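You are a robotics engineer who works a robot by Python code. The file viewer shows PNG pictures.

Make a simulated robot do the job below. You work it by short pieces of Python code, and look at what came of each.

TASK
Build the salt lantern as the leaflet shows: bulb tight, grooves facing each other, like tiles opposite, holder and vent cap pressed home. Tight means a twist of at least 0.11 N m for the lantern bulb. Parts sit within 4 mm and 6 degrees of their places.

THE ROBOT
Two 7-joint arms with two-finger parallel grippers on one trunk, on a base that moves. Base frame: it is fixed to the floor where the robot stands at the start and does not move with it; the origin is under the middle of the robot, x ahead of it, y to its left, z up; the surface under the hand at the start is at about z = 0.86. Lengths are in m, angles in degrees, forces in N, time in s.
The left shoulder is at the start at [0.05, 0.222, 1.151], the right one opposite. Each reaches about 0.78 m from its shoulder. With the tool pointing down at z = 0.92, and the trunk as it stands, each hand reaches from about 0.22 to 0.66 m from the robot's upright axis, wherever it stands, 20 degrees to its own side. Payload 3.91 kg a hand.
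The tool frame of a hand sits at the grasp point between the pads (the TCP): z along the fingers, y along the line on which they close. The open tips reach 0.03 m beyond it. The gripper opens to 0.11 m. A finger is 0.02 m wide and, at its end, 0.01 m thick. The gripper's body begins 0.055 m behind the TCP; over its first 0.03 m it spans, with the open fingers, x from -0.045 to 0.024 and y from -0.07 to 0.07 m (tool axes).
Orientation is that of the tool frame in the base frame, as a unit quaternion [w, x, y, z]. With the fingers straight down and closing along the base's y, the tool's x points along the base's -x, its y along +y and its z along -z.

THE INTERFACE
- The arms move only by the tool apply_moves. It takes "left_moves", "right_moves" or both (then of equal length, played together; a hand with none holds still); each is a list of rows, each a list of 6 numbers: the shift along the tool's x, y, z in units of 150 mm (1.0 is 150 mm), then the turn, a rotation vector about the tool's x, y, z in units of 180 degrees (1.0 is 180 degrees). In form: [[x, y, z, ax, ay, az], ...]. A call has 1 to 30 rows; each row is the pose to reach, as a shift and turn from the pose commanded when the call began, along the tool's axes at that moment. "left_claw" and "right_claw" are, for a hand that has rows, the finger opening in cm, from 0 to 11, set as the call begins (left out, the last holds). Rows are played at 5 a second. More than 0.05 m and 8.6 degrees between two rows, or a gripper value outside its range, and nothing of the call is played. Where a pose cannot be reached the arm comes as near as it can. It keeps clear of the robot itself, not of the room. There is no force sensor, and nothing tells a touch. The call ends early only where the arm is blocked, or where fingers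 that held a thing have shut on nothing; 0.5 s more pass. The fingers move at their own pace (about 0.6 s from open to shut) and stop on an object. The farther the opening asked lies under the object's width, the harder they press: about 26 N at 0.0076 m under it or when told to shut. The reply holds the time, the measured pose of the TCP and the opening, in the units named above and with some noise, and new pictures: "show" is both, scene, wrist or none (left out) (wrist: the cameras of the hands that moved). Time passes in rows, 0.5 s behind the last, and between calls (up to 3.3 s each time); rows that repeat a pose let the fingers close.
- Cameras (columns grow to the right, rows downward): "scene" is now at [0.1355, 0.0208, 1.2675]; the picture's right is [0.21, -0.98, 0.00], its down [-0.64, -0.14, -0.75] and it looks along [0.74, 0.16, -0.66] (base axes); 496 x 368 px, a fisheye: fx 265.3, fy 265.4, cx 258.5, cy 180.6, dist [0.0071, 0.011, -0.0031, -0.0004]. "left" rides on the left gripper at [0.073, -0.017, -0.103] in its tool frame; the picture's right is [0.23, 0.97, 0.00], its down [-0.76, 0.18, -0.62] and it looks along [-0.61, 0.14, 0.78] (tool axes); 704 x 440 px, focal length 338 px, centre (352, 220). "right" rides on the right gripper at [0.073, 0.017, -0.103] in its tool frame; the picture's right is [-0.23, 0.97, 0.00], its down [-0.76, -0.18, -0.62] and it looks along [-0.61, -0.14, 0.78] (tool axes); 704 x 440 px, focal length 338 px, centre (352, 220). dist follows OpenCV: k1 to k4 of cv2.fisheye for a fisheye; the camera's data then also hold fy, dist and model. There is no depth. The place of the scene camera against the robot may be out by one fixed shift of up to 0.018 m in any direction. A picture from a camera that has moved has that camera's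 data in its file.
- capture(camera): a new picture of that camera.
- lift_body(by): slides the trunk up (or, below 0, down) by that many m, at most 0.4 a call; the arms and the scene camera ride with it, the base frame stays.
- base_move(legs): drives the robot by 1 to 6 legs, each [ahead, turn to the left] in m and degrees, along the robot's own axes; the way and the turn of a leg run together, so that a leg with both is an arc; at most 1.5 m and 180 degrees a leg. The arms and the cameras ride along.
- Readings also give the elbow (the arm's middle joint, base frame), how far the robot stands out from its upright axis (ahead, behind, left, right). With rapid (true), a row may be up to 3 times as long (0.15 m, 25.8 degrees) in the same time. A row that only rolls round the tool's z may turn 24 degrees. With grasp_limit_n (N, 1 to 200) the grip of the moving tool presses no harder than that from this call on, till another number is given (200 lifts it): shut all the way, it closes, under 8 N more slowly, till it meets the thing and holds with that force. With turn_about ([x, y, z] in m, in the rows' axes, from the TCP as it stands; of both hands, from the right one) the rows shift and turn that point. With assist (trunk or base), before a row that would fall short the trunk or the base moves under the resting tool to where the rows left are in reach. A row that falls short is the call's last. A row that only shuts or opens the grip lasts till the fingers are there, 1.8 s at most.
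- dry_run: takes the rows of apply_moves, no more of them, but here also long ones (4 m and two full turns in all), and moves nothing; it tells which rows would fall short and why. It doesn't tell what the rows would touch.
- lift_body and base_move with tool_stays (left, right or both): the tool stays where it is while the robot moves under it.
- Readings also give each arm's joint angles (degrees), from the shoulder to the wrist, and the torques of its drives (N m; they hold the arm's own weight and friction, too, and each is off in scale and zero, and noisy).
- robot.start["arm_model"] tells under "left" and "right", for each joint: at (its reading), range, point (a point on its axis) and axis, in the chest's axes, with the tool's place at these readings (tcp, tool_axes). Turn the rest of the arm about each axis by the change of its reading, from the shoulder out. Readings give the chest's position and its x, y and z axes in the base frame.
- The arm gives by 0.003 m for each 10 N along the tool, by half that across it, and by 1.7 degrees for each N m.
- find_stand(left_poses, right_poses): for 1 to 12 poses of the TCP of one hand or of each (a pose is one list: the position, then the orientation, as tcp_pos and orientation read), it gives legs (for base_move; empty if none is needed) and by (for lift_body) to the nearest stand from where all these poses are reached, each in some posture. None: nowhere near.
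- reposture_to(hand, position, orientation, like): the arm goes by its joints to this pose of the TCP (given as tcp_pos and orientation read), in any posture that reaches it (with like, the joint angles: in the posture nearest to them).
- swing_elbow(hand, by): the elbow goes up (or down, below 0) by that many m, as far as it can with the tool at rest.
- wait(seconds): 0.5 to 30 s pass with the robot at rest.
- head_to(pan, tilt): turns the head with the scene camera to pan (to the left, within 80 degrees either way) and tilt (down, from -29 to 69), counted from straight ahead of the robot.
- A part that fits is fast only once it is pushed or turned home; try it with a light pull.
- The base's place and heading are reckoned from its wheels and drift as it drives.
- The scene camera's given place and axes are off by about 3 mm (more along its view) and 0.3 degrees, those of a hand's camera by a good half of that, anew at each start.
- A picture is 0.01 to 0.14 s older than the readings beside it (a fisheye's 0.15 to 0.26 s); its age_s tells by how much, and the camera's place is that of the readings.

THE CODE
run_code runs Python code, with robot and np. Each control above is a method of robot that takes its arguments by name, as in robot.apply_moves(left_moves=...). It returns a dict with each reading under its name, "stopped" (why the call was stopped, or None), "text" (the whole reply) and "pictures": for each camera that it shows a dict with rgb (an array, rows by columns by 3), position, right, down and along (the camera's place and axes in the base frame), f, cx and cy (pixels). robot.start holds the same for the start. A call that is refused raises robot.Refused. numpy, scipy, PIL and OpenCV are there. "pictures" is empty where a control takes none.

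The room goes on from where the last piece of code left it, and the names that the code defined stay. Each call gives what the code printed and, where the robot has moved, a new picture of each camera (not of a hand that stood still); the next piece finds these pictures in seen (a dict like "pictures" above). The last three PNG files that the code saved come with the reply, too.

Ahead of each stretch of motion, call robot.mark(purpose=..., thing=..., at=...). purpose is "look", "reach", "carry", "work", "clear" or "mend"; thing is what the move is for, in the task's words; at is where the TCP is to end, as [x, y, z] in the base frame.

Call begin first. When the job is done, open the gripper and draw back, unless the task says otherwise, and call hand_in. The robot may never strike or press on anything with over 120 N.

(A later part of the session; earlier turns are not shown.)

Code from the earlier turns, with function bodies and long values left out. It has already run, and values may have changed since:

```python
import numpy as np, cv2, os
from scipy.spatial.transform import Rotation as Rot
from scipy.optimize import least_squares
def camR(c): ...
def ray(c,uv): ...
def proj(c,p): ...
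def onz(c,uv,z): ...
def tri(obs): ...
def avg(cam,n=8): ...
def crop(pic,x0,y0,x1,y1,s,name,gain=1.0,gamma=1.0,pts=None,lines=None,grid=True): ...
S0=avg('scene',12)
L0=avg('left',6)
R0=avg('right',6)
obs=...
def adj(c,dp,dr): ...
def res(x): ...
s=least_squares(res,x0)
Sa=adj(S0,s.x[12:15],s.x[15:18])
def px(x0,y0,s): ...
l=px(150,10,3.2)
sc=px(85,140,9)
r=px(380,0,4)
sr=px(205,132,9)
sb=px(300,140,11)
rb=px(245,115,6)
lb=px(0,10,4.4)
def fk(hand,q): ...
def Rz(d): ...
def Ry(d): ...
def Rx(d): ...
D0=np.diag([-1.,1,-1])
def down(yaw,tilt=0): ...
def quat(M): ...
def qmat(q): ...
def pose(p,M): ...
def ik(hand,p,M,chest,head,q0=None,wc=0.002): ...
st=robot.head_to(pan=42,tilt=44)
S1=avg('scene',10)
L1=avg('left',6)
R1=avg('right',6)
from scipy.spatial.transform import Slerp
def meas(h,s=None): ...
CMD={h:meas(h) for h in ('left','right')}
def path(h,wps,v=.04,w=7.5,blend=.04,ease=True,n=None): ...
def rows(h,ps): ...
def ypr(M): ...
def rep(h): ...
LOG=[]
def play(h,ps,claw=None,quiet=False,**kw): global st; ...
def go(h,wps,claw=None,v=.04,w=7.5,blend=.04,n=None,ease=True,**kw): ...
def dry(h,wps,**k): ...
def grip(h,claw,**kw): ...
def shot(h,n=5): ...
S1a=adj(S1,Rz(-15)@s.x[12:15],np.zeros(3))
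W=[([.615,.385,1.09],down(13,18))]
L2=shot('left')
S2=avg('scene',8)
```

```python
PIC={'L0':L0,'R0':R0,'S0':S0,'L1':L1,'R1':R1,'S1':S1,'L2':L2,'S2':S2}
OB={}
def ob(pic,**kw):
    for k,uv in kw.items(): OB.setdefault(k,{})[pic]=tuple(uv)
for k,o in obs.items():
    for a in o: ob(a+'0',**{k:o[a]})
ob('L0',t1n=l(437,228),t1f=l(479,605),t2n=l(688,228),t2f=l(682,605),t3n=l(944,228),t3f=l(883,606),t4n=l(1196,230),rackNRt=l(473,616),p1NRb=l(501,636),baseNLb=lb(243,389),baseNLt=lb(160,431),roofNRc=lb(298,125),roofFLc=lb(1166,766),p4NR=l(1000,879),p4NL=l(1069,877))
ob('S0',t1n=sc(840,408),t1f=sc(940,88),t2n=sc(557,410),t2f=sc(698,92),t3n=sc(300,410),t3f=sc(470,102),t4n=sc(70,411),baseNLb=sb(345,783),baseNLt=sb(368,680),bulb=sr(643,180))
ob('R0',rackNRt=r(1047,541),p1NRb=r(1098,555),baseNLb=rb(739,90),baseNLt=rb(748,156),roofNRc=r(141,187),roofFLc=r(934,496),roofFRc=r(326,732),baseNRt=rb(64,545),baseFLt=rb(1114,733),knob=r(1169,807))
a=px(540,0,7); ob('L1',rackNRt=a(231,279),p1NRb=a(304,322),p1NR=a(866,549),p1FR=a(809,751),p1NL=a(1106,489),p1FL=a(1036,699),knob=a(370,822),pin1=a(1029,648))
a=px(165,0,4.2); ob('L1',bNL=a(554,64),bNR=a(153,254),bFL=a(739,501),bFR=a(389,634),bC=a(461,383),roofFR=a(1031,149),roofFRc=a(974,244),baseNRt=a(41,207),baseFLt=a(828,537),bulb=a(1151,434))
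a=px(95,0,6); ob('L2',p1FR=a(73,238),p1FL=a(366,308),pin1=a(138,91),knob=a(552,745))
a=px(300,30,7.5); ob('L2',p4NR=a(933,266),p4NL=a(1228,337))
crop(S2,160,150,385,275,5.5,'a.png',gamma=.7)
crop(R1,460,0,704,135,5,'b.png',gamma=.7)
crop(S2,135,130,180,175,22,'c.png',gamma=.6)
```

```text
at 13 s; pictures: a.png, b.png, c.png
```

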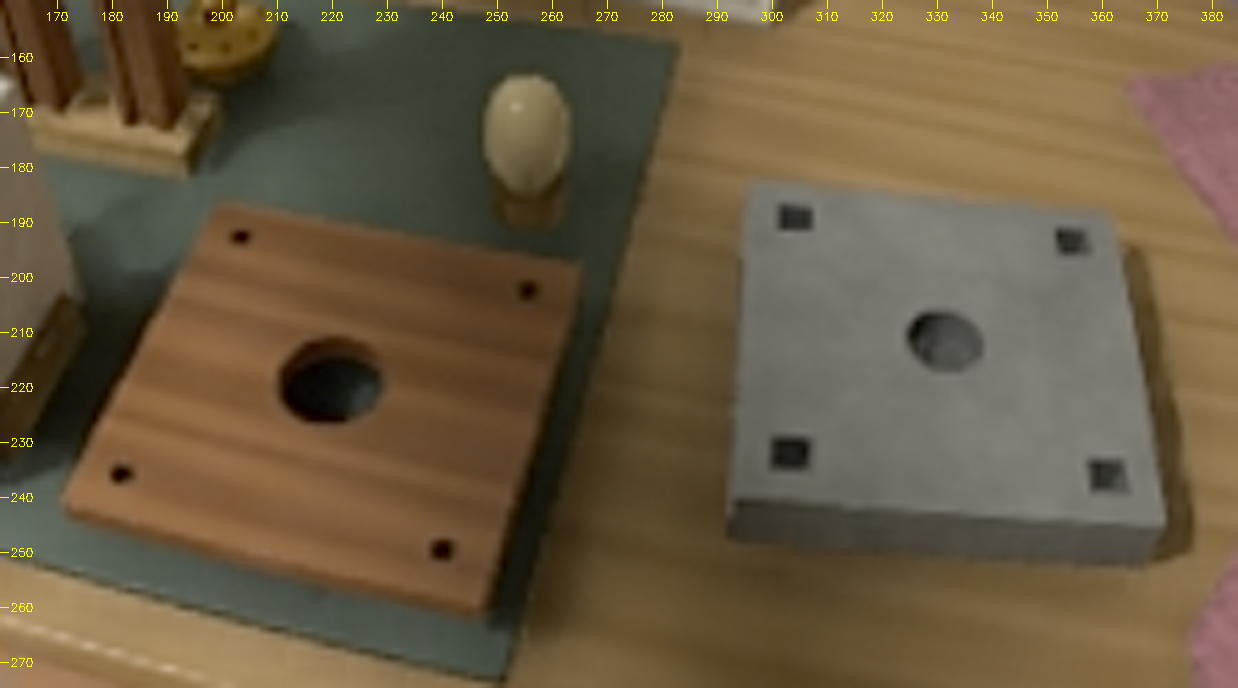

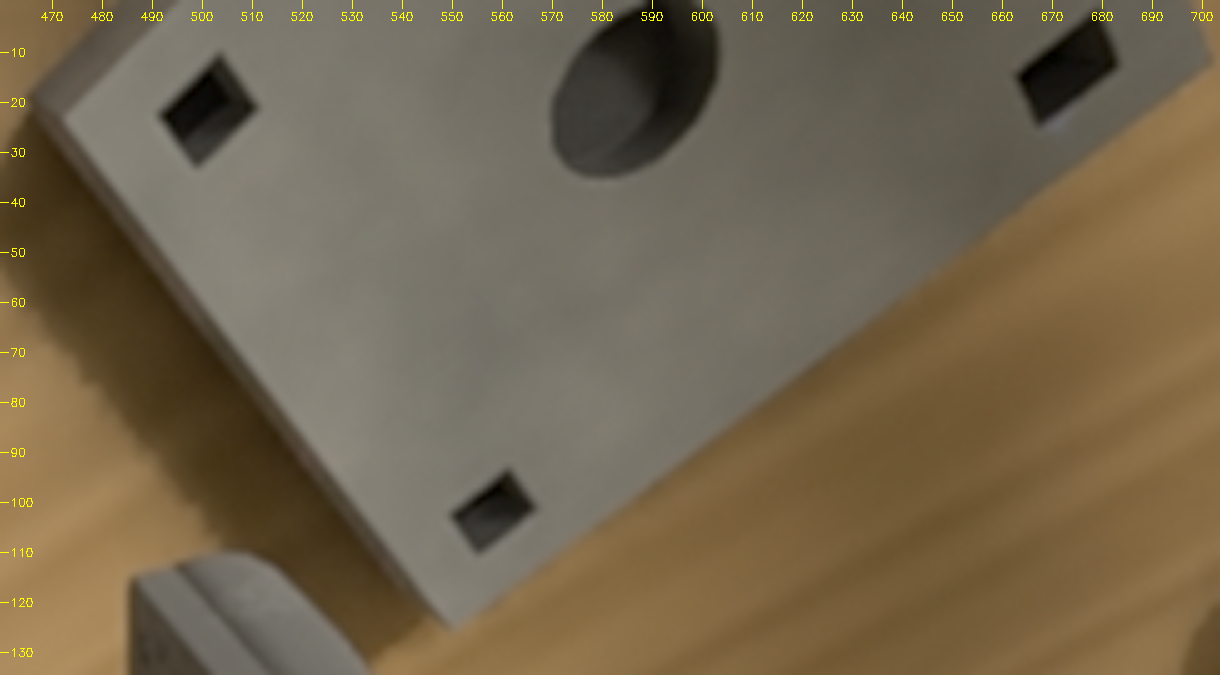

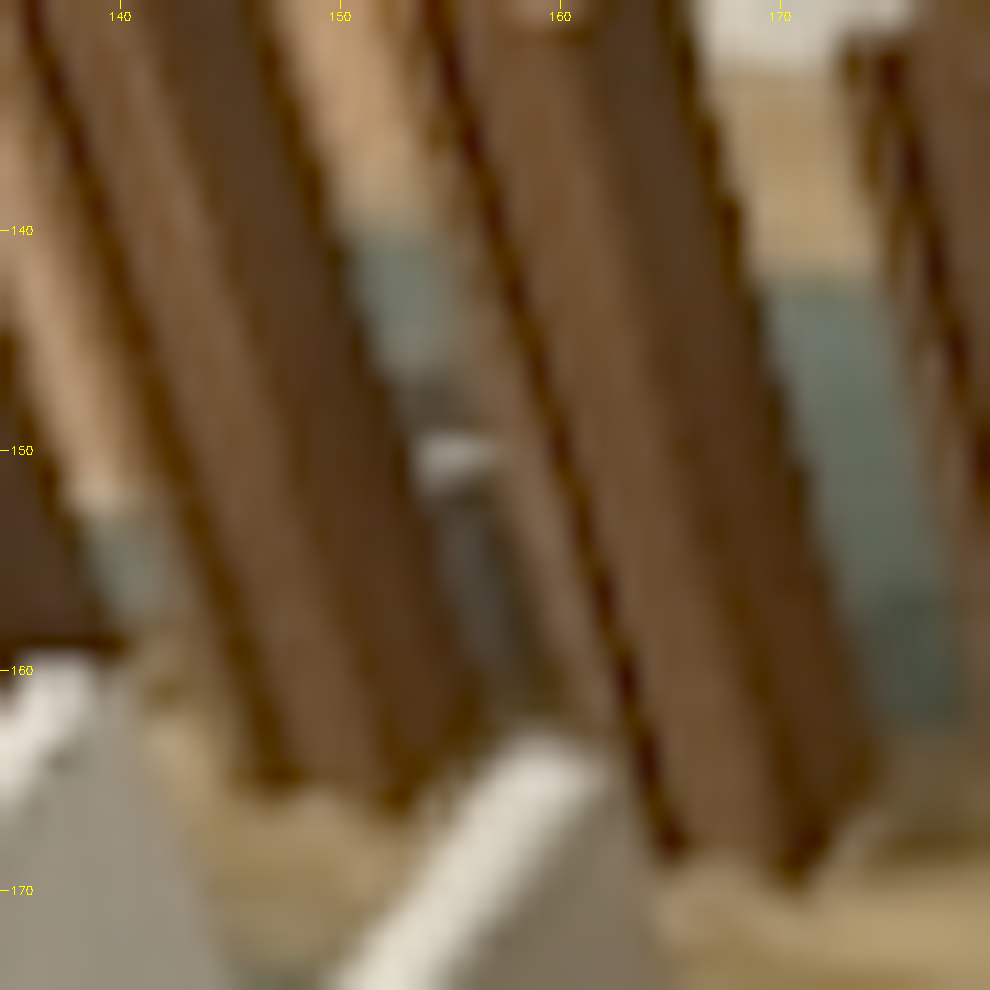

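```python
a=px(160,150,5.5); ob('S2',bNL=a(790,452),bNR=a(1108,475),bFL=a(795,217),bFR=a(1072,240),bC=a(945,341),roofFL=a(240,236),roofFR=a(528,290),roofNL=a(122,474),roofNR=a(441,550),bulb=a(526,131))
a=px(460,0,5); ob('R1',bNR=a(209,111),bFR=a(494,511),bFL=a(1068,70),baseNRt=a(64,119),baseFLt=a(1216,63))
a=px(105,110,10); ob('S1',t1f=a(540,535),t2f=a(331,500))
CAL={k:np.zeros(6) for k in 'LRS'}; CAL['Sfix']=np.zeros(3); CAL['st0']=np.zeros(3)
def cal(c,kind,K=None,stand0=False,extra=None):
    K=K or CAL
    o=dict(c); M=camR(c); U,_,Vt=np.linalg.svd(M); M=U@Vt
    k=K[kind]+(0 if extra is None else extra)
    p=c['position']+M@k[:3]; M=M@Rot.from_rotvec(k[3:]).as_matrix()
    if kind=='S': p=p+Rz(0 if stand0 else -15)@K['Sfix']
    if stand0: A=Rz(K['st0'][2]); p=A@p+np.r_[K['st0'][:2],0]; M=A@M
    o['position']=p; o['right'],o['down'],o['along']=M.T
    return o
def BA(verbose=True):
    global CAL,PT,EX
    names=[k for k in OB if len(OB[k])>1]; pics=list(PIC)
    def unpack(x):
        K={'L':x[0:6],'R':x[6:12],'S':x[12:18],'Sfix':x[18:21],'st0':x[21:24]}
        return K,x[24:24+6*len(pics)].reshape(-1,6),x[24+6*len(pics):].reshape(-1,3)
    idx={p:[(j,OB[k][p]) for j,k in enumerate(names) if p in OB[k]] for p in pics}
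    sg=np.r_[[.0012,.0012,.0018],[.002]*3,[.0012,.0012,.0018],[.002]*3,[.002,.002,.004],[.004]*3,[.008]*3,.02,.02,2]
    def f(x,show=False):
        K,E,X=unpack(x); r=[x[:24]/sg]
        for i,p in enumerate(pics):
            r.append(E[i]/([.0002]*3+[.0007]*3))
            if not idx[p]: continue
            c=cal(PIC[p],p[0],K,p[1:]=='0',E[i])
            e=np.atleast_2d(proj(c,X[[j for j,_ in idx[p]]]))-np.array([u for _,u in idx[p]])
            r.append(e.ravel()/.3)
            if show:
                for (j,_),ee in zip(idx[p],e):
                    if np.linalg.norm(ee)>.8: print('  resid',p,names[j],ee)
        return np.concatenate(r)
    X0=np.concatenate([tri([(cal(PIC[p],p[0],CAL,p[1:]=='0'),u) for p,u in OB[k].items()])[0] for k in names])
    x0=np.r_[CAL['L'],CAL['R'],CAL['S'],CAL['Sfix'],CAL['st0'],np.zeros(6*len(pics)),X0]
    s=least_squares(f,x0,x_scale='jac',loss='soft_l1',f_scale=2,max_nfev=30)
    CAL,E,X=unpack(s.x); PT=dict(zip(names,X)); EX=dict(zip(pics,E)); f(s.x,True)
    sd=np.sqrt(np.diag(np.linalg.inv(s.jac.T@s.jac)))
    print('cost',s.cost); 
    for k in CAL: print(k,CAL[k])
    print('sd L',sd[:6])
    if verbose:
        for k in PT: print(k,PT[k])
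BA()
def cp(p): return cal(PIC[p],p[0],CAL,p[1:]=='0',EX.get(p))
a=px(300,30,7.5)
print('holder',tri([(cp('L2'),a(296,733)),(cp('S2'),(154,147.5))]))
zt=PT['p1FR'][2]
for n,uv in dict(NR=(203,84),g1=(286,104),g1b=(276,182),g2b=(431,216),g2=(442,142),NL=(527,163),FL=(455,504),FR=(143,434)).items(): print('p3',n,Rz(-13)@onz(cp('L2'),a(*uv),zt))
for z in (.9,.905,.91): print([Rz(-13)@onz(cp('L2'),a(*uv),z) for uv in [(296,733),(163,733),(431,733),(296,585),(296,880)]])
```

```text
resid L0 p4NR [-0.8149 -0.0115]
  resid L0 p4NL [0.803  0.0485]
  resid L1 pin1 [-0.0964  0.997 ]
cost 43.4975234752655
L [ 0.0007  0.001  -0.0001  0.     -0.0027  0.0031]
R [ 0.0006 -0.0007  0.003  -0.0005  0.0025  0.0006]
S [ 0.0022  0.0004 -0.0004 -0.0016  0.0005  0.0026]
Sfix [ 0.0015  0.0005 -0.0072]
st0 [0.0011 0.0011 0.6628]
sd L [0.0009 0.001  0.0012 0.0016 0.0015 0.0013]
roofNR [0.4549 0.0322 0.8973]
roofNL [0.4274 0.1453 0.8975]
roofFL [0.5403 0.1724 0.8983]
roofFR [0.568  0.0594 0.8974]
bNL [ 0.5475 -0.0553  0.8894]
bNR [ 0.5862 -0.1647  0.8897]
bFL [ 0.6573 -0.0166  0.8893]
bFR [ 0.6955 -0.126   0.8898]
bC [ 0.6218 -0.0909  0.889 ]
t1n [0.4039 0.2139 0.986 ]
t1f [0.4992 0.2371 0.9881]
t2n [0.3908 0.2669 0.9865]
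t2f [0.4878 0.2911 0.9862]
t3n [0.3777 0.3207 0.9866]
t3f [0.4753 0.345  0.9856]
t4n [0.3651 0.374  0.9865]
rackNRt [0.5798 0.2335 0.8852]
p1NRb [0.5855 0.2458 0.8872]
baseNLb [ 0.5235 -0.0437  0.8589]
baseNLt [ 0.5231 -0.0431  0.8877]
roofNRc [0.4426 0.0114 0.8962]
roofFLc [0.5531 0.1932 0.8977]
p4NR [0.5473 0.4062 1.0104]
p4NL [0.5418 0.4284 1.0098]
bulb [0.6341 0.0942 0.9099]
roofFRc [0.5885 0.0464 0.8991]
baseNRt [ 0.5744 -0.19    0.8892]
baseFLt [0.6693 0.0086 0.8894]
knob [0.6552 0.2697 0.9113]
p1FR [0.6083 0.2515 1.0054]
p1FL [0.6029 0.2748 1.0055]
pin1 [0.5938 0.2601 1.0168]
holder (array([0.6048, 0.3849, 0.9084]), [array([-0.4,  0.2]), array([-0.1,  0.1])])
p3 NR [0.6244 0.2185 1.0054]
p3 g1 [0.6243 0.2246 1.0054]
p3 g1b [0.6294 0.2249 1.0054]
p3 g2b [0.6291 0.2364 1.0054]
p3 g2 [0.6242 0.2361 1.0054]
p3 NL [0.6241 0.2424 1.0054]
p3 FL [0.648  0.2426 1.0054]
p3 FR [0.6482 0.2186 1.0054]
[array([0.6764, 0.2397, 0.9   ]), array([0.6797, 0.2244, 0.9   ]), array([0.673 , 0.2554, 0.9   ]), array([0.6601, 0.2363, 0.9   ]), array([0.6932, 0.2432, 0.9   ])]
[array([0.6759, 0.2395, 0.905 ]), array([0.6792, 0.2244, 0.905 ]), array([0.6726, 0.2549, 0.905 ]), array([0.6599, 0.2361, 0.905 ]), array([0.6925, 0.2429, 0.905 ])]
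[array([0.6755, 0.2392, 0.91  ]), array([0.6787, 0.2244, 0.91  ]), array([0.6722, 0.2544, 0.91  ]), array([0.6597, 0.2359, 0.91  ]), array([0.6918, 0.2426, 0.91  ])]
at 13 s; pictures: none, as the robot has not moved
```

```python
c0=cal(S0,'S',dict(CAL,st0=np.zeros(3)),True)
p0,M0=meas('left',robot.start); p1,M1=meas('right',robot.start)
# mirror the right hand's view into the left tool frame
def tool_cam(c,p,M,mir=False):
    o=dict(c); F=np.diag([1,-1 if mir else 1,1])
    o['position']=F@M.T@(c['position']-p)
    for k in ['right','down','along']: o[k]=F@M.T@c[k]
    return o
cl=tool_cam(c0,p0,M0); cr=tool_cam(c0,p1,M1,True)
Lc=tool_cam(L0,p0,M0); 
def box(c,A,h):
    P=lambda i,j,k:c+A@(np.array([i,j,k])*h)
    L=[[P(-1,-1,k),P(1,-1,k),P(1,1,k),P(-1,1,k),P(-1,-1,k)] for k in(-1,1)]
    L+=[[P(i,j,-1),P(i,j,1)] for i in(-1,1) for j in (-1,1)]
    return [np.array(a) for a in L]
B=box(Lc['position']-.014*Lc['along'],camR(Lc),np.array([.0125,.0125,.0125]))
crop(S0,30,0,180,135,7,'a.png',gamma=.6,lines=[proj(cl,b) for b in B],pts=proj(cl,[Lc['position'],[0,.055,.03],[0,-.055,.03]]))
crop(S0,300,0,450,160,6,'b.png',gamma=.6,lines=[proj(cr,b) for b in B],pts=proj(cr,[Lc['position'],[0,.055,.03],[0,-.055,.03]]))
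```

```text
at 13 s; pictures: a.png, b.png
```

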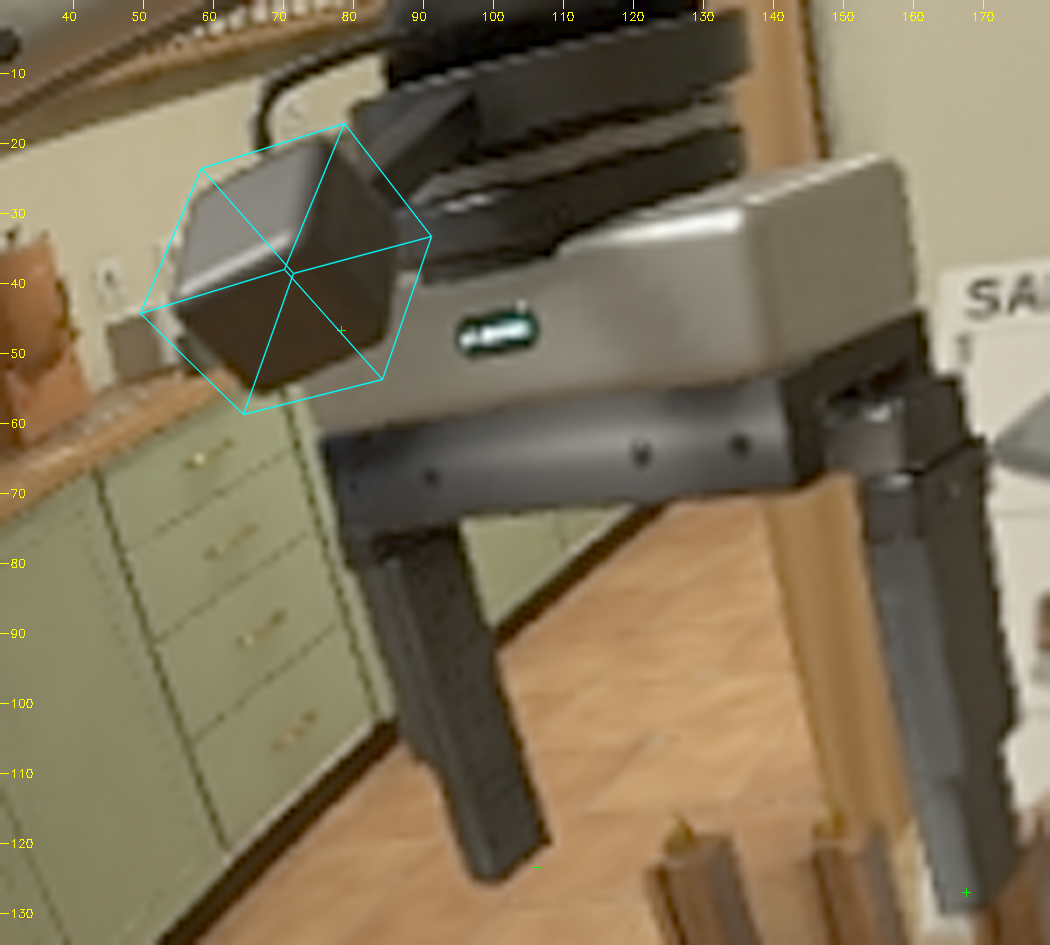

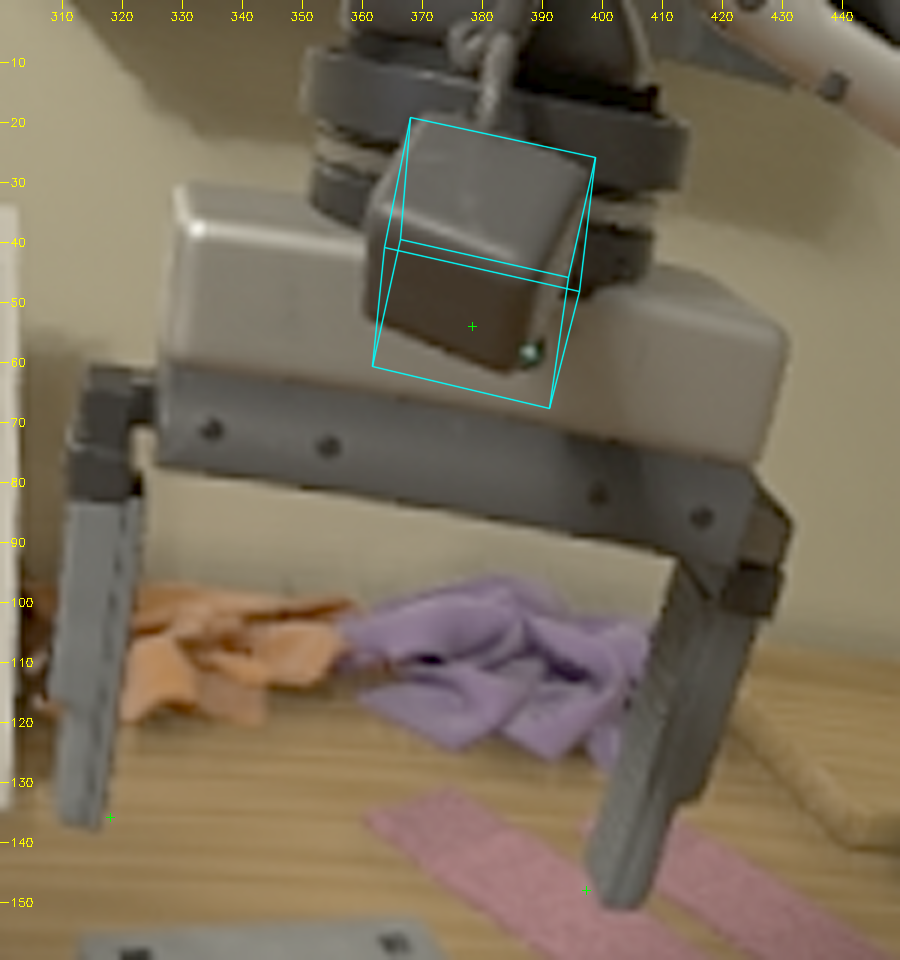

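```python
def mount(h,pics):
    ps=[];Ms=[]
    for c in pics:
        p,M=meas(h,c['st']); ps.append(M.T@(c['position']-p)); Ms.append(M.T@camR(c))
    return np.mean(ps,0),Rot.from_matrix(np.array(Ms)).mean().as_matrix(),ps
L0['st']=robot.start;R0['st']=robot.start
mL=mount('left',[L0,L1,L2]);mR=mount('right',[R0,R1]);print(mL,mR)
def sync(h='left'): CMD[h]=meas(h)
sync()
Hc=np.array([.6048,.3849,.908]); MH=down(13.5,18)
G=Hc-.010*MH[:,2]; print(G)
go('left',[(G+[0,0,.11],MH),(G+[0,0,.04],MH)],v=.03)
L3=shot('left');PIC['L3']=L3
crop(L3,240,80,460,250,5.5,'a.png',gamma=.7,pts=proj(cp('L3'),Hc))
```

```text
(array([ 0.0726, -0.0154, -0.1027]), array([[ 0.2273, -0.7611, -0.6075],
       [ 0.9738,  0.1774,  0.142 ],
       [-0.0003, -0.6238,  0.7815]]), [array([ 0.0728, -0.0159, -0.1029]), array([ 0.0733, -0.0155, -0.103 ]), array([ 0.0717, -0.015 , -0.1021])]) (array([ 0.0733,  0.0163, -0.1041]), array([[-0.2288, -0.7612, -0.6068],
       [ 0.9735, -0.1787, -0.1429],
       [ 0.0004, -0.6234,  0.7819]]), [array([ 0.0735,  0.0167, -0.1059]), array([ 0.0731,  0.0159, -0.1024])])
[0.6078 0.3856 0.9175]
left t 14.6 tcp [0.6081 0.3862 0.957 ] err mm [ 0.3  0.6 -0.5] ypr [13.24 17.97 -0.12] cmd [13.5 18.   0. ] grip 0.0495 
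   q [95.6, 72.5, -119.4, 44.3, 107.9, -92.8, -3.0] tau [7.56, -1.05, 4.03, -1.84, -0.1, -0.16, 0.06] chest [0.1231, -0.1422, 1.2069]
at 15 s; pictures: scene, left, a.png
```

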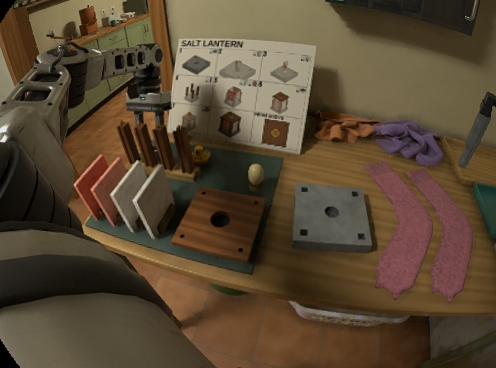

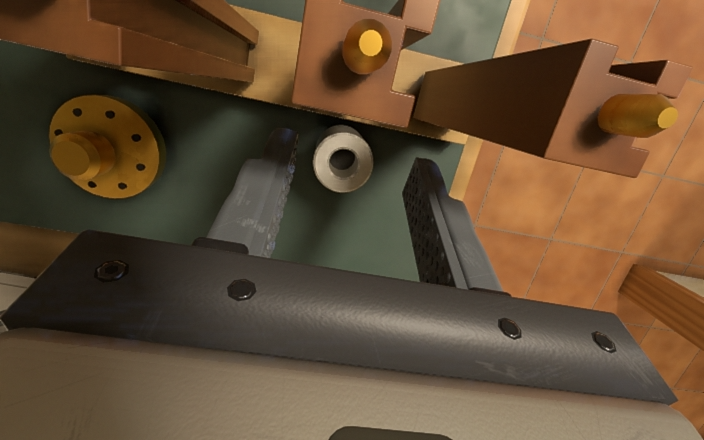

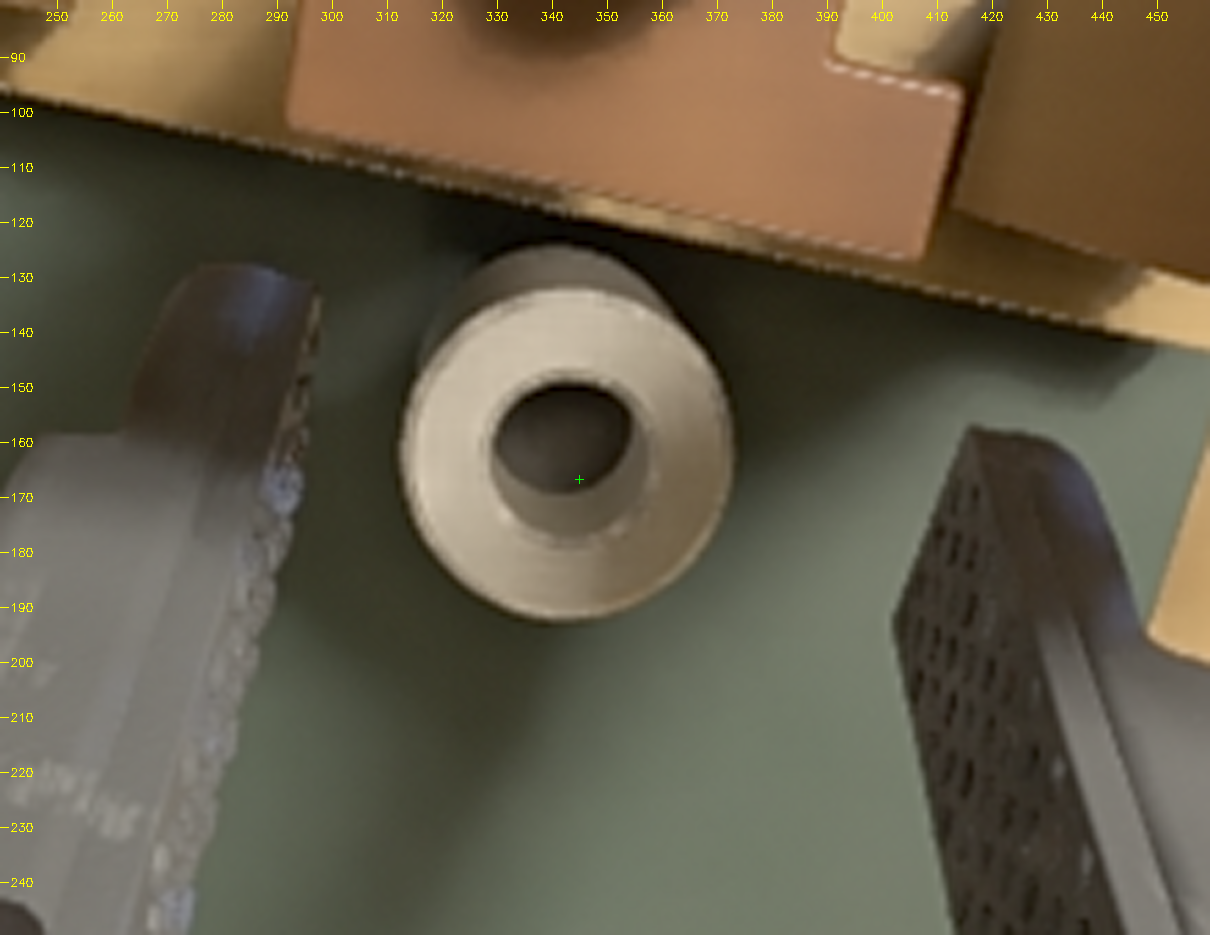

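```python
print(robot.capture(camera='left').keys())
L3b=shot('left'); print(L3b['position']-L3['position']); L3=L3b; PIC['L3']=L3
print(mount('left',[L3]))
MN=mount('left',[L0,L1,L2,L3])[1]
fo=[((1,-.1099/2),(222.3,115.5)),((-1,-.1099/2),(223.5,157.3)),((1,.1099/2),(480.3,171.2)),((-1,.1099/2),(462.5,204)),((1,-.0495/2),(297.6,132.5)),((1,.0495/2),(416.3,157)),((-1,.0495/2),(402,192.3))]
def ff(x):
    M=MN@Rot.from_rotvec(CAL['L'][3:]).as_matrix()
    c=dict(L0,position=x[:3],right=M[:,0],down=M[:,1],along=M[:,2])
    return np.concatenate([proj(c,[a*x[3],y+np.sign(y)*x[4],.03])-uv for (a,y),uv in fo])
s2=least_squares(ff,[.073,-.017,-.103,.01,0]); print(s2.x,s2.fun)
crop(L3,280,0,470,135,6,'a.png',gamma=.7)
crop(L3,520,20,704,190,6,'b.png',gamma=.7)
crop(L3,30,20,220,210,5.5,'c.png',gamma=.7)
```

```text
dict_keys(['stopped', 'text', 'taken', 'pictures'])
[0. 0. 0.]
(array([ 0.0728, -0.017 , -0.1023]), array([[ 0.2276, -0.7622, -0.606 ],
       [ 0.9738,  0.1775,  0.1425],
       [-0.0011, -0.6225,  0.7826]]), [array([ 0.0728, -0.017 , -0.1023])])
[ 0.0715 -0.0171 -0.1016  0.0094  0.0009] [ 0.226   0.6813 -0.569   0.0651 -0.0302 -0.5459 -0.0412  0.0361  0.2368 -0.4021 -0.246   0.0825  0.4175  0.0373]
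at 15 s; pictures: a.png, b.png, c.png
```

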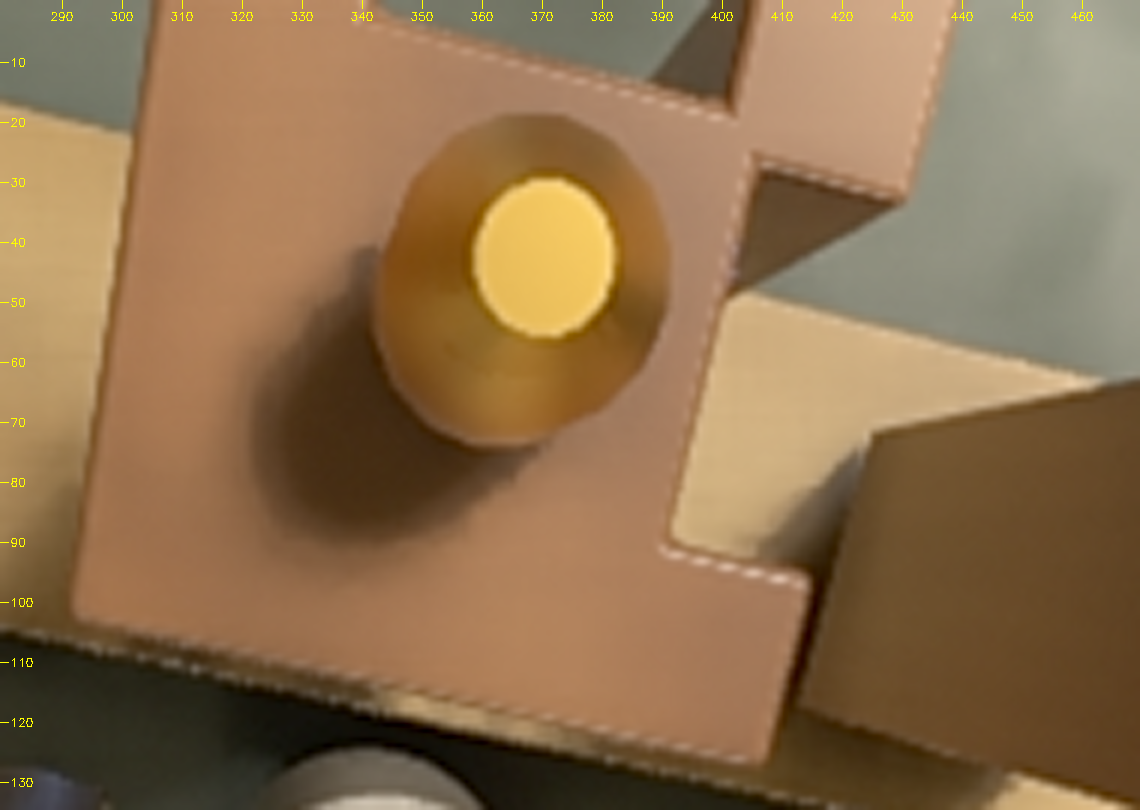

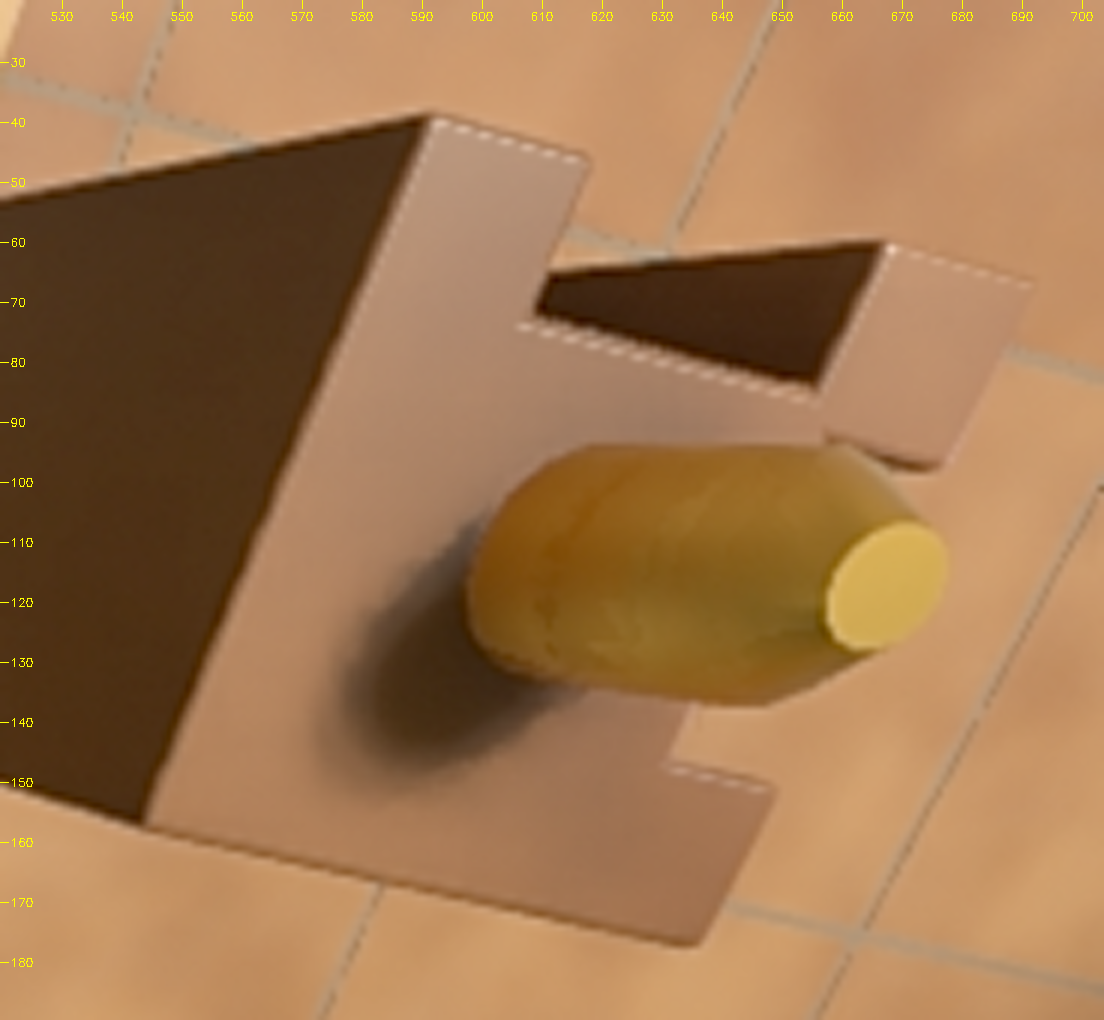

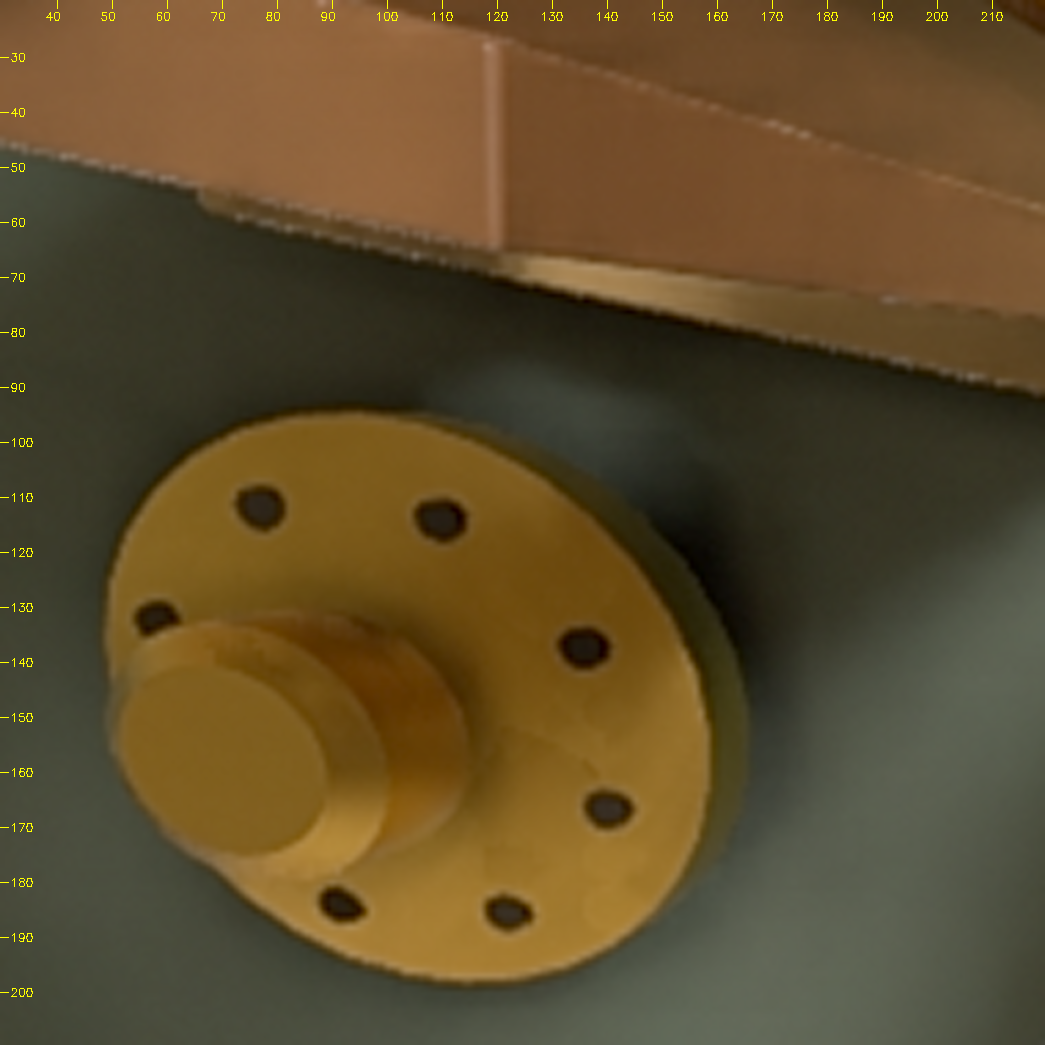

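```python
a=px(280,0,6); ob('L3',pin3=a(544,257),p3FR=a(71,619),p3FL=a(765,766))
a=px(520,20,6); ob('L3',pin4=a(887,586),p4NR=a(431,114),p4NL=a(1035,282),p4FR=a(142,828),p4FL=a(696,950))
a=px(30,20,5.5); ob('L3',knob=a(221,759),ch1=a(260,507),ch2=a(441,520),ch3=a(584,648),ch4=a(608,808),ch5=a(508,913),ch6=a(341,904))
a=px(95,0,6); ob('L2',ch1=a(543,592),ch2=a(654,601),ch3=a(737,684),ch4=a(744,791),ch5=a(674,861),ch6=a(568,854))
a=px(540,0,7); ob('L1',ch1=a(242,690),ch2=a(345,653),ch3=a(417,688),ch6=a(246,888))
a=px(300,30,7.5); ob('L2',pin3=a(338,290),p3FR=a(143,434),p3FL=a(455,504),pin4=a(1085,469),p4FR=a(848,595),p4FL=a(1133,661),hold=a(296,733))
a=px(240,80,5.5); ob('L3',hold=a(567,455))
ob('S2',hold=(154,147.5))
OB['p4NR'].pop('L0');OB['p4NL'].pop('L0');OB['pin1'].pop('L1')
BA()
print({k:v for k,v in EX.items()})
```

```text
cost 55.350542099040936
L [ 0.0004  0.0012 -0.0003  0.0045 -0.0041  0.0027]
R [ 0.0005 -0.0015  0.0019  0.0005  0.0025  0.0001]
S [ 0.0023  0.0004 -0.0004 -0.0019  0.0002  0.003 ]
Sfix [ 0.0015  0.0005 -0.0073]
st0 [0.0018 0.001  0.6069]
sd L [0.0009 0.0011 0.0012 0.002  0.0014 0.0012]
roofNR [0.4536 0.0316 0.8994]
roofNL [0.4265 0.1441 0.8994]
roofFL [0.5386 0.171  0.9002]
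roofFR [0.566  0.0585 0.8995]
bNL [ 0.5455 -0.0555  0.8916]
bNR [ 0.5841 -0.1644  0.8917]
bFL [ 0.6546 -0.0171  0.8915]
bFR [ 0.6926 -0.1259  0.8918]
bC [ 0.6194 -0.091   0.8911]
t1n [0.4036 0.2126 0.9871]
t1f [0.4982 0.2355 0.9893]
t2n [0.3907 0.2653 0.9876]
t2f [0.4868 0.2891 0.9877]
t3n [0.3777 0.3189 0.9878]
t3f [0.4744 0.3426 0.9871]
t4n [0.3653 0.3719 0.9877]
rackNRt [0.5777 0.2316 0.8872]
p1NRb [0.5834 0.2438 0.8893]
baseNLb [ 0.5216 -0.044   0.8613]
baseNLt [ 0.5213 -0.0434  0.8898]
roofNRc [0.4414 0.0109 0.8984]
roofFLc [0.5513 0.1917 0.8996]
p4NR [0.5452 0.4049 1.0061]
p4NL [0.5396 0.4278 1.0059]
bulb [0.6317 0.093  0.9119]
roofFRc [0.5864 0.0456 0.9012]
baseNRt [ 0.5723 -0.1896  0.8913]
baseFLt [0.6665 0.0079 0.8916]
knob [0.6529 0.2674 0.9135]
p1FR [0.6068 0.2497 1.0065]
p1FL [0.6015 0.273  1.0066]
pin3 [0.5668 0.3655 1.0182]
p3FR [0.5811 0.3568 1.0064]
p3FL [0.5754 0.38   1.0058]
pin4 [0.5539 0.4191 1.0178]
p4FR [0.5682 0.4105 1.0059]
p4FL [0.5627 0.4335 1.0057]
ch1 [0.6384 0.2535 0.8914]
ch2 [0.6329 0.268  0.8914]
ch3 [0.6389 0.2821 0.8914]
ch4 [0.653  0.2877 0.8916]
ch5 [0.6673 0.2816 0.8916]
ch6 [0.673  0.267  0.8912]
hold [0.6027 0.3824 0.9105]
{'L0': array([-0.    ,  0.0001,  0.0001, -0.0011,  0.0001, -0.0005]), 'R0': array([-0.0001, -0.0001, -0.    ,  0.0005, -0.0001, -0.    ]), 'S0': array([-0.    , -0.    , -0.0001,  0.0002, -0.0001, -0.0001]), 'L1': array([ 0.    ,  0.    , -0.0001,  0.0003, -0.0001,  0.0007]), 'R1': array([ 0.0001,  0.0001,  0.    , -0.0004,  0.0004,  0.    ]), 'S1': array([ 0.0001,  0.    ,  0.    , -0.0003,  0.0004, -0.0001]), 'L2': array([-0.0003, -0.001 , -0.0004,  0.0014, -0.0014, -0.0005]), 'S2': array([-0.    , -0.    ,  0.0001,  0.0001, -0.0003,  0.0003]), 'L3': array([ 0.0002,  0.0003,  0.0006, -0.0001,  0.0007,  0.0005])}
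at 15 s; pictures: none, as the robot has not moved
```

```python
MNR=mR[1]
NOM={'left':(np.array([.073,-.0168,-.103]),MN),'right':(np.array([.073,.0168,-.103]),MNR)}
def fromtcp(c,h,w=1.0,wr=1.0):
    p,M=meas(h,c['st']); o=dict(c)
    o['position']=(1-w)*c['position']+w*(p+M@NOM[h][0])
    A=Rot.from_matrix(np.array([camR(c),M@NOM[h][1]])).mean([1-wr+1e-9,wr+1e-9]).as_matrix()
    o['right'],o['down'],o['along']=A.T
    return o
RAW=dict(PIC)
for k in RAW:
    if k[0]!='S':
        h='left' if k[0]=='L' else 'right'; c=RAW[k]; t=fromtcp(c,h); s_=c['st']
        a,B,_=fk(h,s_[h+'_joint angles']); A=np.array(s_['chest axes']).T
        print(k,'cam-tcp mm',np.round((c['position']-t['position'])*1e3,1),'deg',np.round(np.degrees(Rot.from_matrix(camR(c)@camR(t).T).as_rotvec()),2),' fk-tcp',np.round((A@a+s_['chest position']-meas(h,s_)[0])*1e3,1))
for w,wr in [(1,1),(1,0),(.5,.5)]:
    for k in RAW:
        if k[0]!='S': PIC[k]=fromtcp(RAW[k],'left' if k[0]=='L' else 'right',w,wr)
    print(w,wr);BA(False); print(EX['L2'],EX['L3'],PT['hold'],PT['bC'])
```

```text
L0 cam-tcp mm [ 0.2  0.9 -0.1] deg [-0.03  0.01 -0.02]  fk-tcp [-1.3 -1.3  0.6]
R0 cam-tcp mm [-0.5 -0.1  2.9] deg [ 0.02  0.04 -0.02]  fk-tcp [-1.7 -0.8  2. ]
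L1 cam-tcp mm [0.1 1.4 0. ] deg [-0.1  -0.04  0.12]  fk-tcp [-0.1  0.9  0.2]
R1 cam-tcp mm [-0.3 -0.9 -0.6] deg [-0.03 -0.03  0.02]  fk-tcp [ 1.2 -0.9 -0.7]
L2 cam-tcp mm [ 0.6  1.9 -1.3] deg [ 0.07 -0.01 -0.14]  fk-tcp [-0.4 -0.7 -0.1]
L3 cam-tcp mm [ 0.1 -0.2 -0.7] deg [0.   0.08 0.01]  fk-tcp [ 0.3 -1.2  0.3]
1 1
cost 43.132303240126575
L [ 0.0004  0.0008  0.0003  0.0012 -0.0019  0.0014]
R [ 0.     -0.0005  0.0008 -0.002   0.0028 -0.0009]
S [ 0.0026  0.0004 -0.0002  0.0002 -0.0008  0.0017]
Sfix [ 0.0018 -0.0001 -0.0082]
st0 [0.0013 0.0016 0.5502]
sd L [0.0009 0.001  0.0011 0.0014 0.0013 0.0011]
[ 0.0002 -0.0002 -0.0002  0.0007 -0.0001  0.0004] [-0.0003  0.0001  0.0002 -0.0002  0.0004 -0.0002] [0.6032 0.3825 0.9106] [ 0.6205 -0.091   0.8908]
1 0
cost 45.28532168965299
L [ 0.0005  0.0008  0.0003  0.0021 -0.0017  0.002 ]
R [-0.0001 -0.0005  0.0007 -0.0021  0.0025 -0.0013]
S [ 0.0028  0.0004 -0.0003 -0.0007 -0.0008  0.0013]
Sfix [ 0.0016 -0.     -0.0081]
st0 [0.0015 0.0007 0.6419]
sd L [0.0009 0.001  0.0011 0.0015 0.0012 0.0012]
[ 0.0002 -0.0003 -0.0002  0.0008 -0.0001 -0.    ] [-0.0002  0.0002  0.0003 -0.0002  0.0003  0.0002] [0.6029 0.3827 0.9098] [ 0.6206 -0.0912  0.8904]
0.5 0.5
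cost 43.12150869142565
L [ 0.0005  0.001   0.      0.003  -0.0031  0.0021]
R [ 0.0003 -0.001   0.0013 -0.0007  0.0027 -0.0004]
S [ 0.0025  0.0004 -0.0003 -0.0009 -0.0003  0.0024]
Sfix [ 0.0016  0.0002 -0.0078]
st0 [0.0016 0.0013 0.576 ]
sd L [0.0009 0.001  0.0011 0.0017 0.0013 0.0012]
[-0.     -0.0005 -0.0003  0.0012 -0.0006 -0.    ] [ 0.      0.0003  0.0004 -0.0002  0.0006  0.0002] [0.603  0.3825 0.9105] [ 0.6199 -0.0909  0.8909]
at 15 s; pictures: none, as the robot has not moved
```

```python
for k in RAW:
    if k[0]!='S': PIC[k]=fromtcp(RAW[k],'left' if k[0]=='L' else 'right',1,.5)
BA(False)
s2=least_squares(ff,[.073,-.017,-.103,.01,0]); print(s2.x, NOM['left'][0]+MN@CAL['L'][:3])
MOUNT={'left':(np.array([.0722,-.0168,-.1025]),MN@Rot.from_rotvec(CAL['L'][3:]).as_matrix()),'right':(NOM['right'][0]+MNR@CAL['R'][:3],MNR@Rot.from_rotvec(CAL['R'][3:]).as_matrix())}
def tcam(c,h='left'):
    p,M=meas(h,c['st']); M=Rot.from_matrix(np.array([camR(c)@NOM[h][1].T,M])).mean().as_matrix()
    o=dict(c); o['raw']=c; o['position']=p+M@MOUNT[h][0]; o['right'],o['down'],o['along']=(M@MOUNT[h][1]).T; o['p']=p;o['M']=M
    return o
def look(h='left',n=5): return tcam(shot(h,n),h)
def scam(n=8): return cal(avg('scene',n),'S')
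c=tcam(L3); Hc=onz(c,OB['hold']['L3'],.910); print(Hc)
sync(); G=Hc-.011*MH[:,2]
G=G-0.002*MH[:,0]*-1*0  # axis through the pad's middle
G=Hc+[0,0,-.009]-.020*MH[:,2]; print(G)
robot.mark(purpose='reach',thing='holder',at=G.tolist())
go('left',[(G,MH)],v=.02,claw=4.5)
grip('left',0,grasp_limit_n=200)
L4=look()
crop(L4,240,100,470,270,5.5,'a.png',gamma=.7,pts=proj(L4,Hc))
```

```text
cost 43.75235647870005
L [ 0.0005  0.0008  0.0003  0.0016 -0.0018  0.0017]
R [-0.     -0.0005  0.0007 -0.0021  0.0026 -0.0011]
S [ 0.0027  0.0004 -0.0002 -0.0002 -0.0008  0.0015]
Sfix [ 0.0017 -0.0001 -0.0082]
st0 [0.0014 0.0011 0.5966]
sd L [0.0009 0.001  0.0011 0.0014 0.0013 0.0012]
[ 0.0713 -0.0171 -0.1017  0.0094  0.001 ] [ 0.0723 -0.0161 -0.1033]
[0.6028 0.3819 0.91  ]
[0.6088 0.3834 0.92  ]
left t 15.7 tcp [0.6097 0.3823 0.9205] err mm [ 0.9 -1.1  0.5] ypr [13.26 18.07  0.02] cmd [13.5 18.   0. ] grip 0.0443 
   q [87.9, 70.1, -118.5, 41.2, 111.9, -87.9, -4.5] tau [7.74, 0.8, 3.53, -2.07, -0.09, -0.19, 0.04] chest [0.123, -0.1422, 1.2069]  
left t 16.7 tcp [0.6098 0.3823 0.9205] err mm [ 1.  -1.1  0.5] ypr [13.26 18.07  0.02] cmd [13.5 18.   0. ] grip 0.0289 
   q [87.9, 70.1, -118.4, 41.2, 111.9, -87.9, -4.5] tau [7.23, 0.19, 3.47, -2.45, -0.04, -0.24, 0.02] chest [0.123, -0.1422, 1.2069]
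at 17 s; pictures: scene, left, a.png
```

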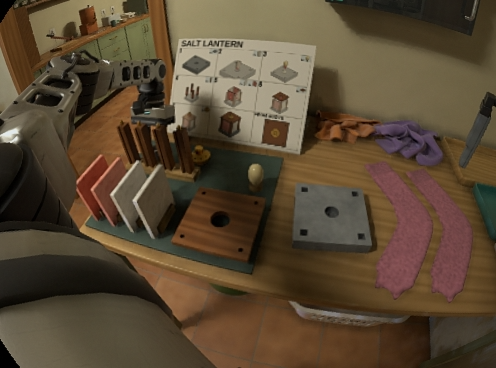

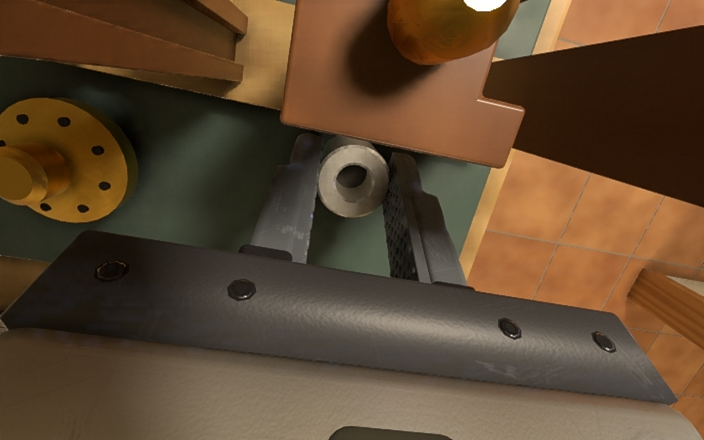

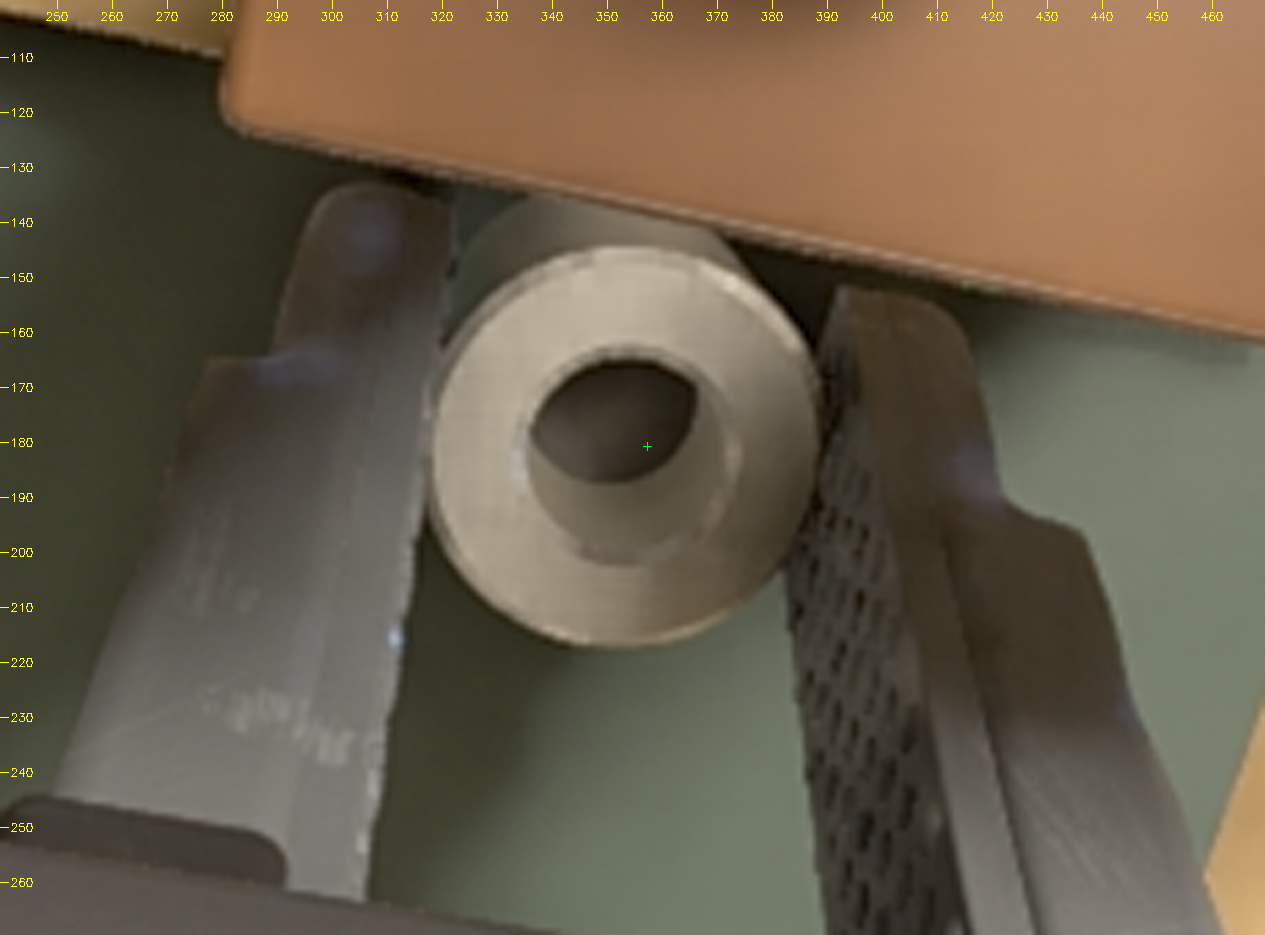

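```python
def uv(u,v,z): return Rz(13.5)@np.array([u,v,z])
a=px(240,100,5.5); Ht=L4['M'].T@(onz(L4,a(624,447),.910)-L4['p']); Hax=L4['M'].T@np.array([0,0,1.]); print(Ht,Hax)
sync(); p=CMD['left'][0]; u0,v0,z0=Rz(-13.5)@p
BC=np.array([.6205,-.091,.890])
Gp=BC+[0,0,.045+.04]-MH@Ht
W=[(uv(u0+.006,v0,z0+.135),MH,.03),(uv(u0+.006,.03,z0+.135),MH),(Gp+[0,0,.04],MH),(Gp,MH,.025)]
dry('left',W)
robot.mark(purpose='carry',thing='holder',at=(Gp-[0,0,.055]).tolist())
go('left',W)
L5=look();S5=scam();R5=look('right')
crop(L5,130,0,600,280,2.7,'a.png',gamma=.7,pts=proj(L5,[PT[k] for k in ('bNL','bNR','bFL','bFR','bC')]))
crop(S5,285,130,385,260,8,'b.png',gamma=.7)
```

```text
[ 0.0029 -0.0004  0.012 ] [ 0.3094 -0.0004 -0.9509]
20 rows; every row is in reach
left t 21.1 tcp [ 0.6276 -0.0876  0.9854] err mm [ 0.9  1.5 -0.1] ypr [13.59 17.74 -0.09] cmd [13.5 18.   0. ] grip 0.0289 
   q [99.8, 34.8, -113.6, 79.3, 118.5, -80.8, 66.1] tau [12.29, -0.85, 6.12, -1.75, 0.25, -0.02, 0.01] chest [0.1231, -0.1415, 1.2059]
at 21 s; pictures: scene, left, a.png, b.png
```

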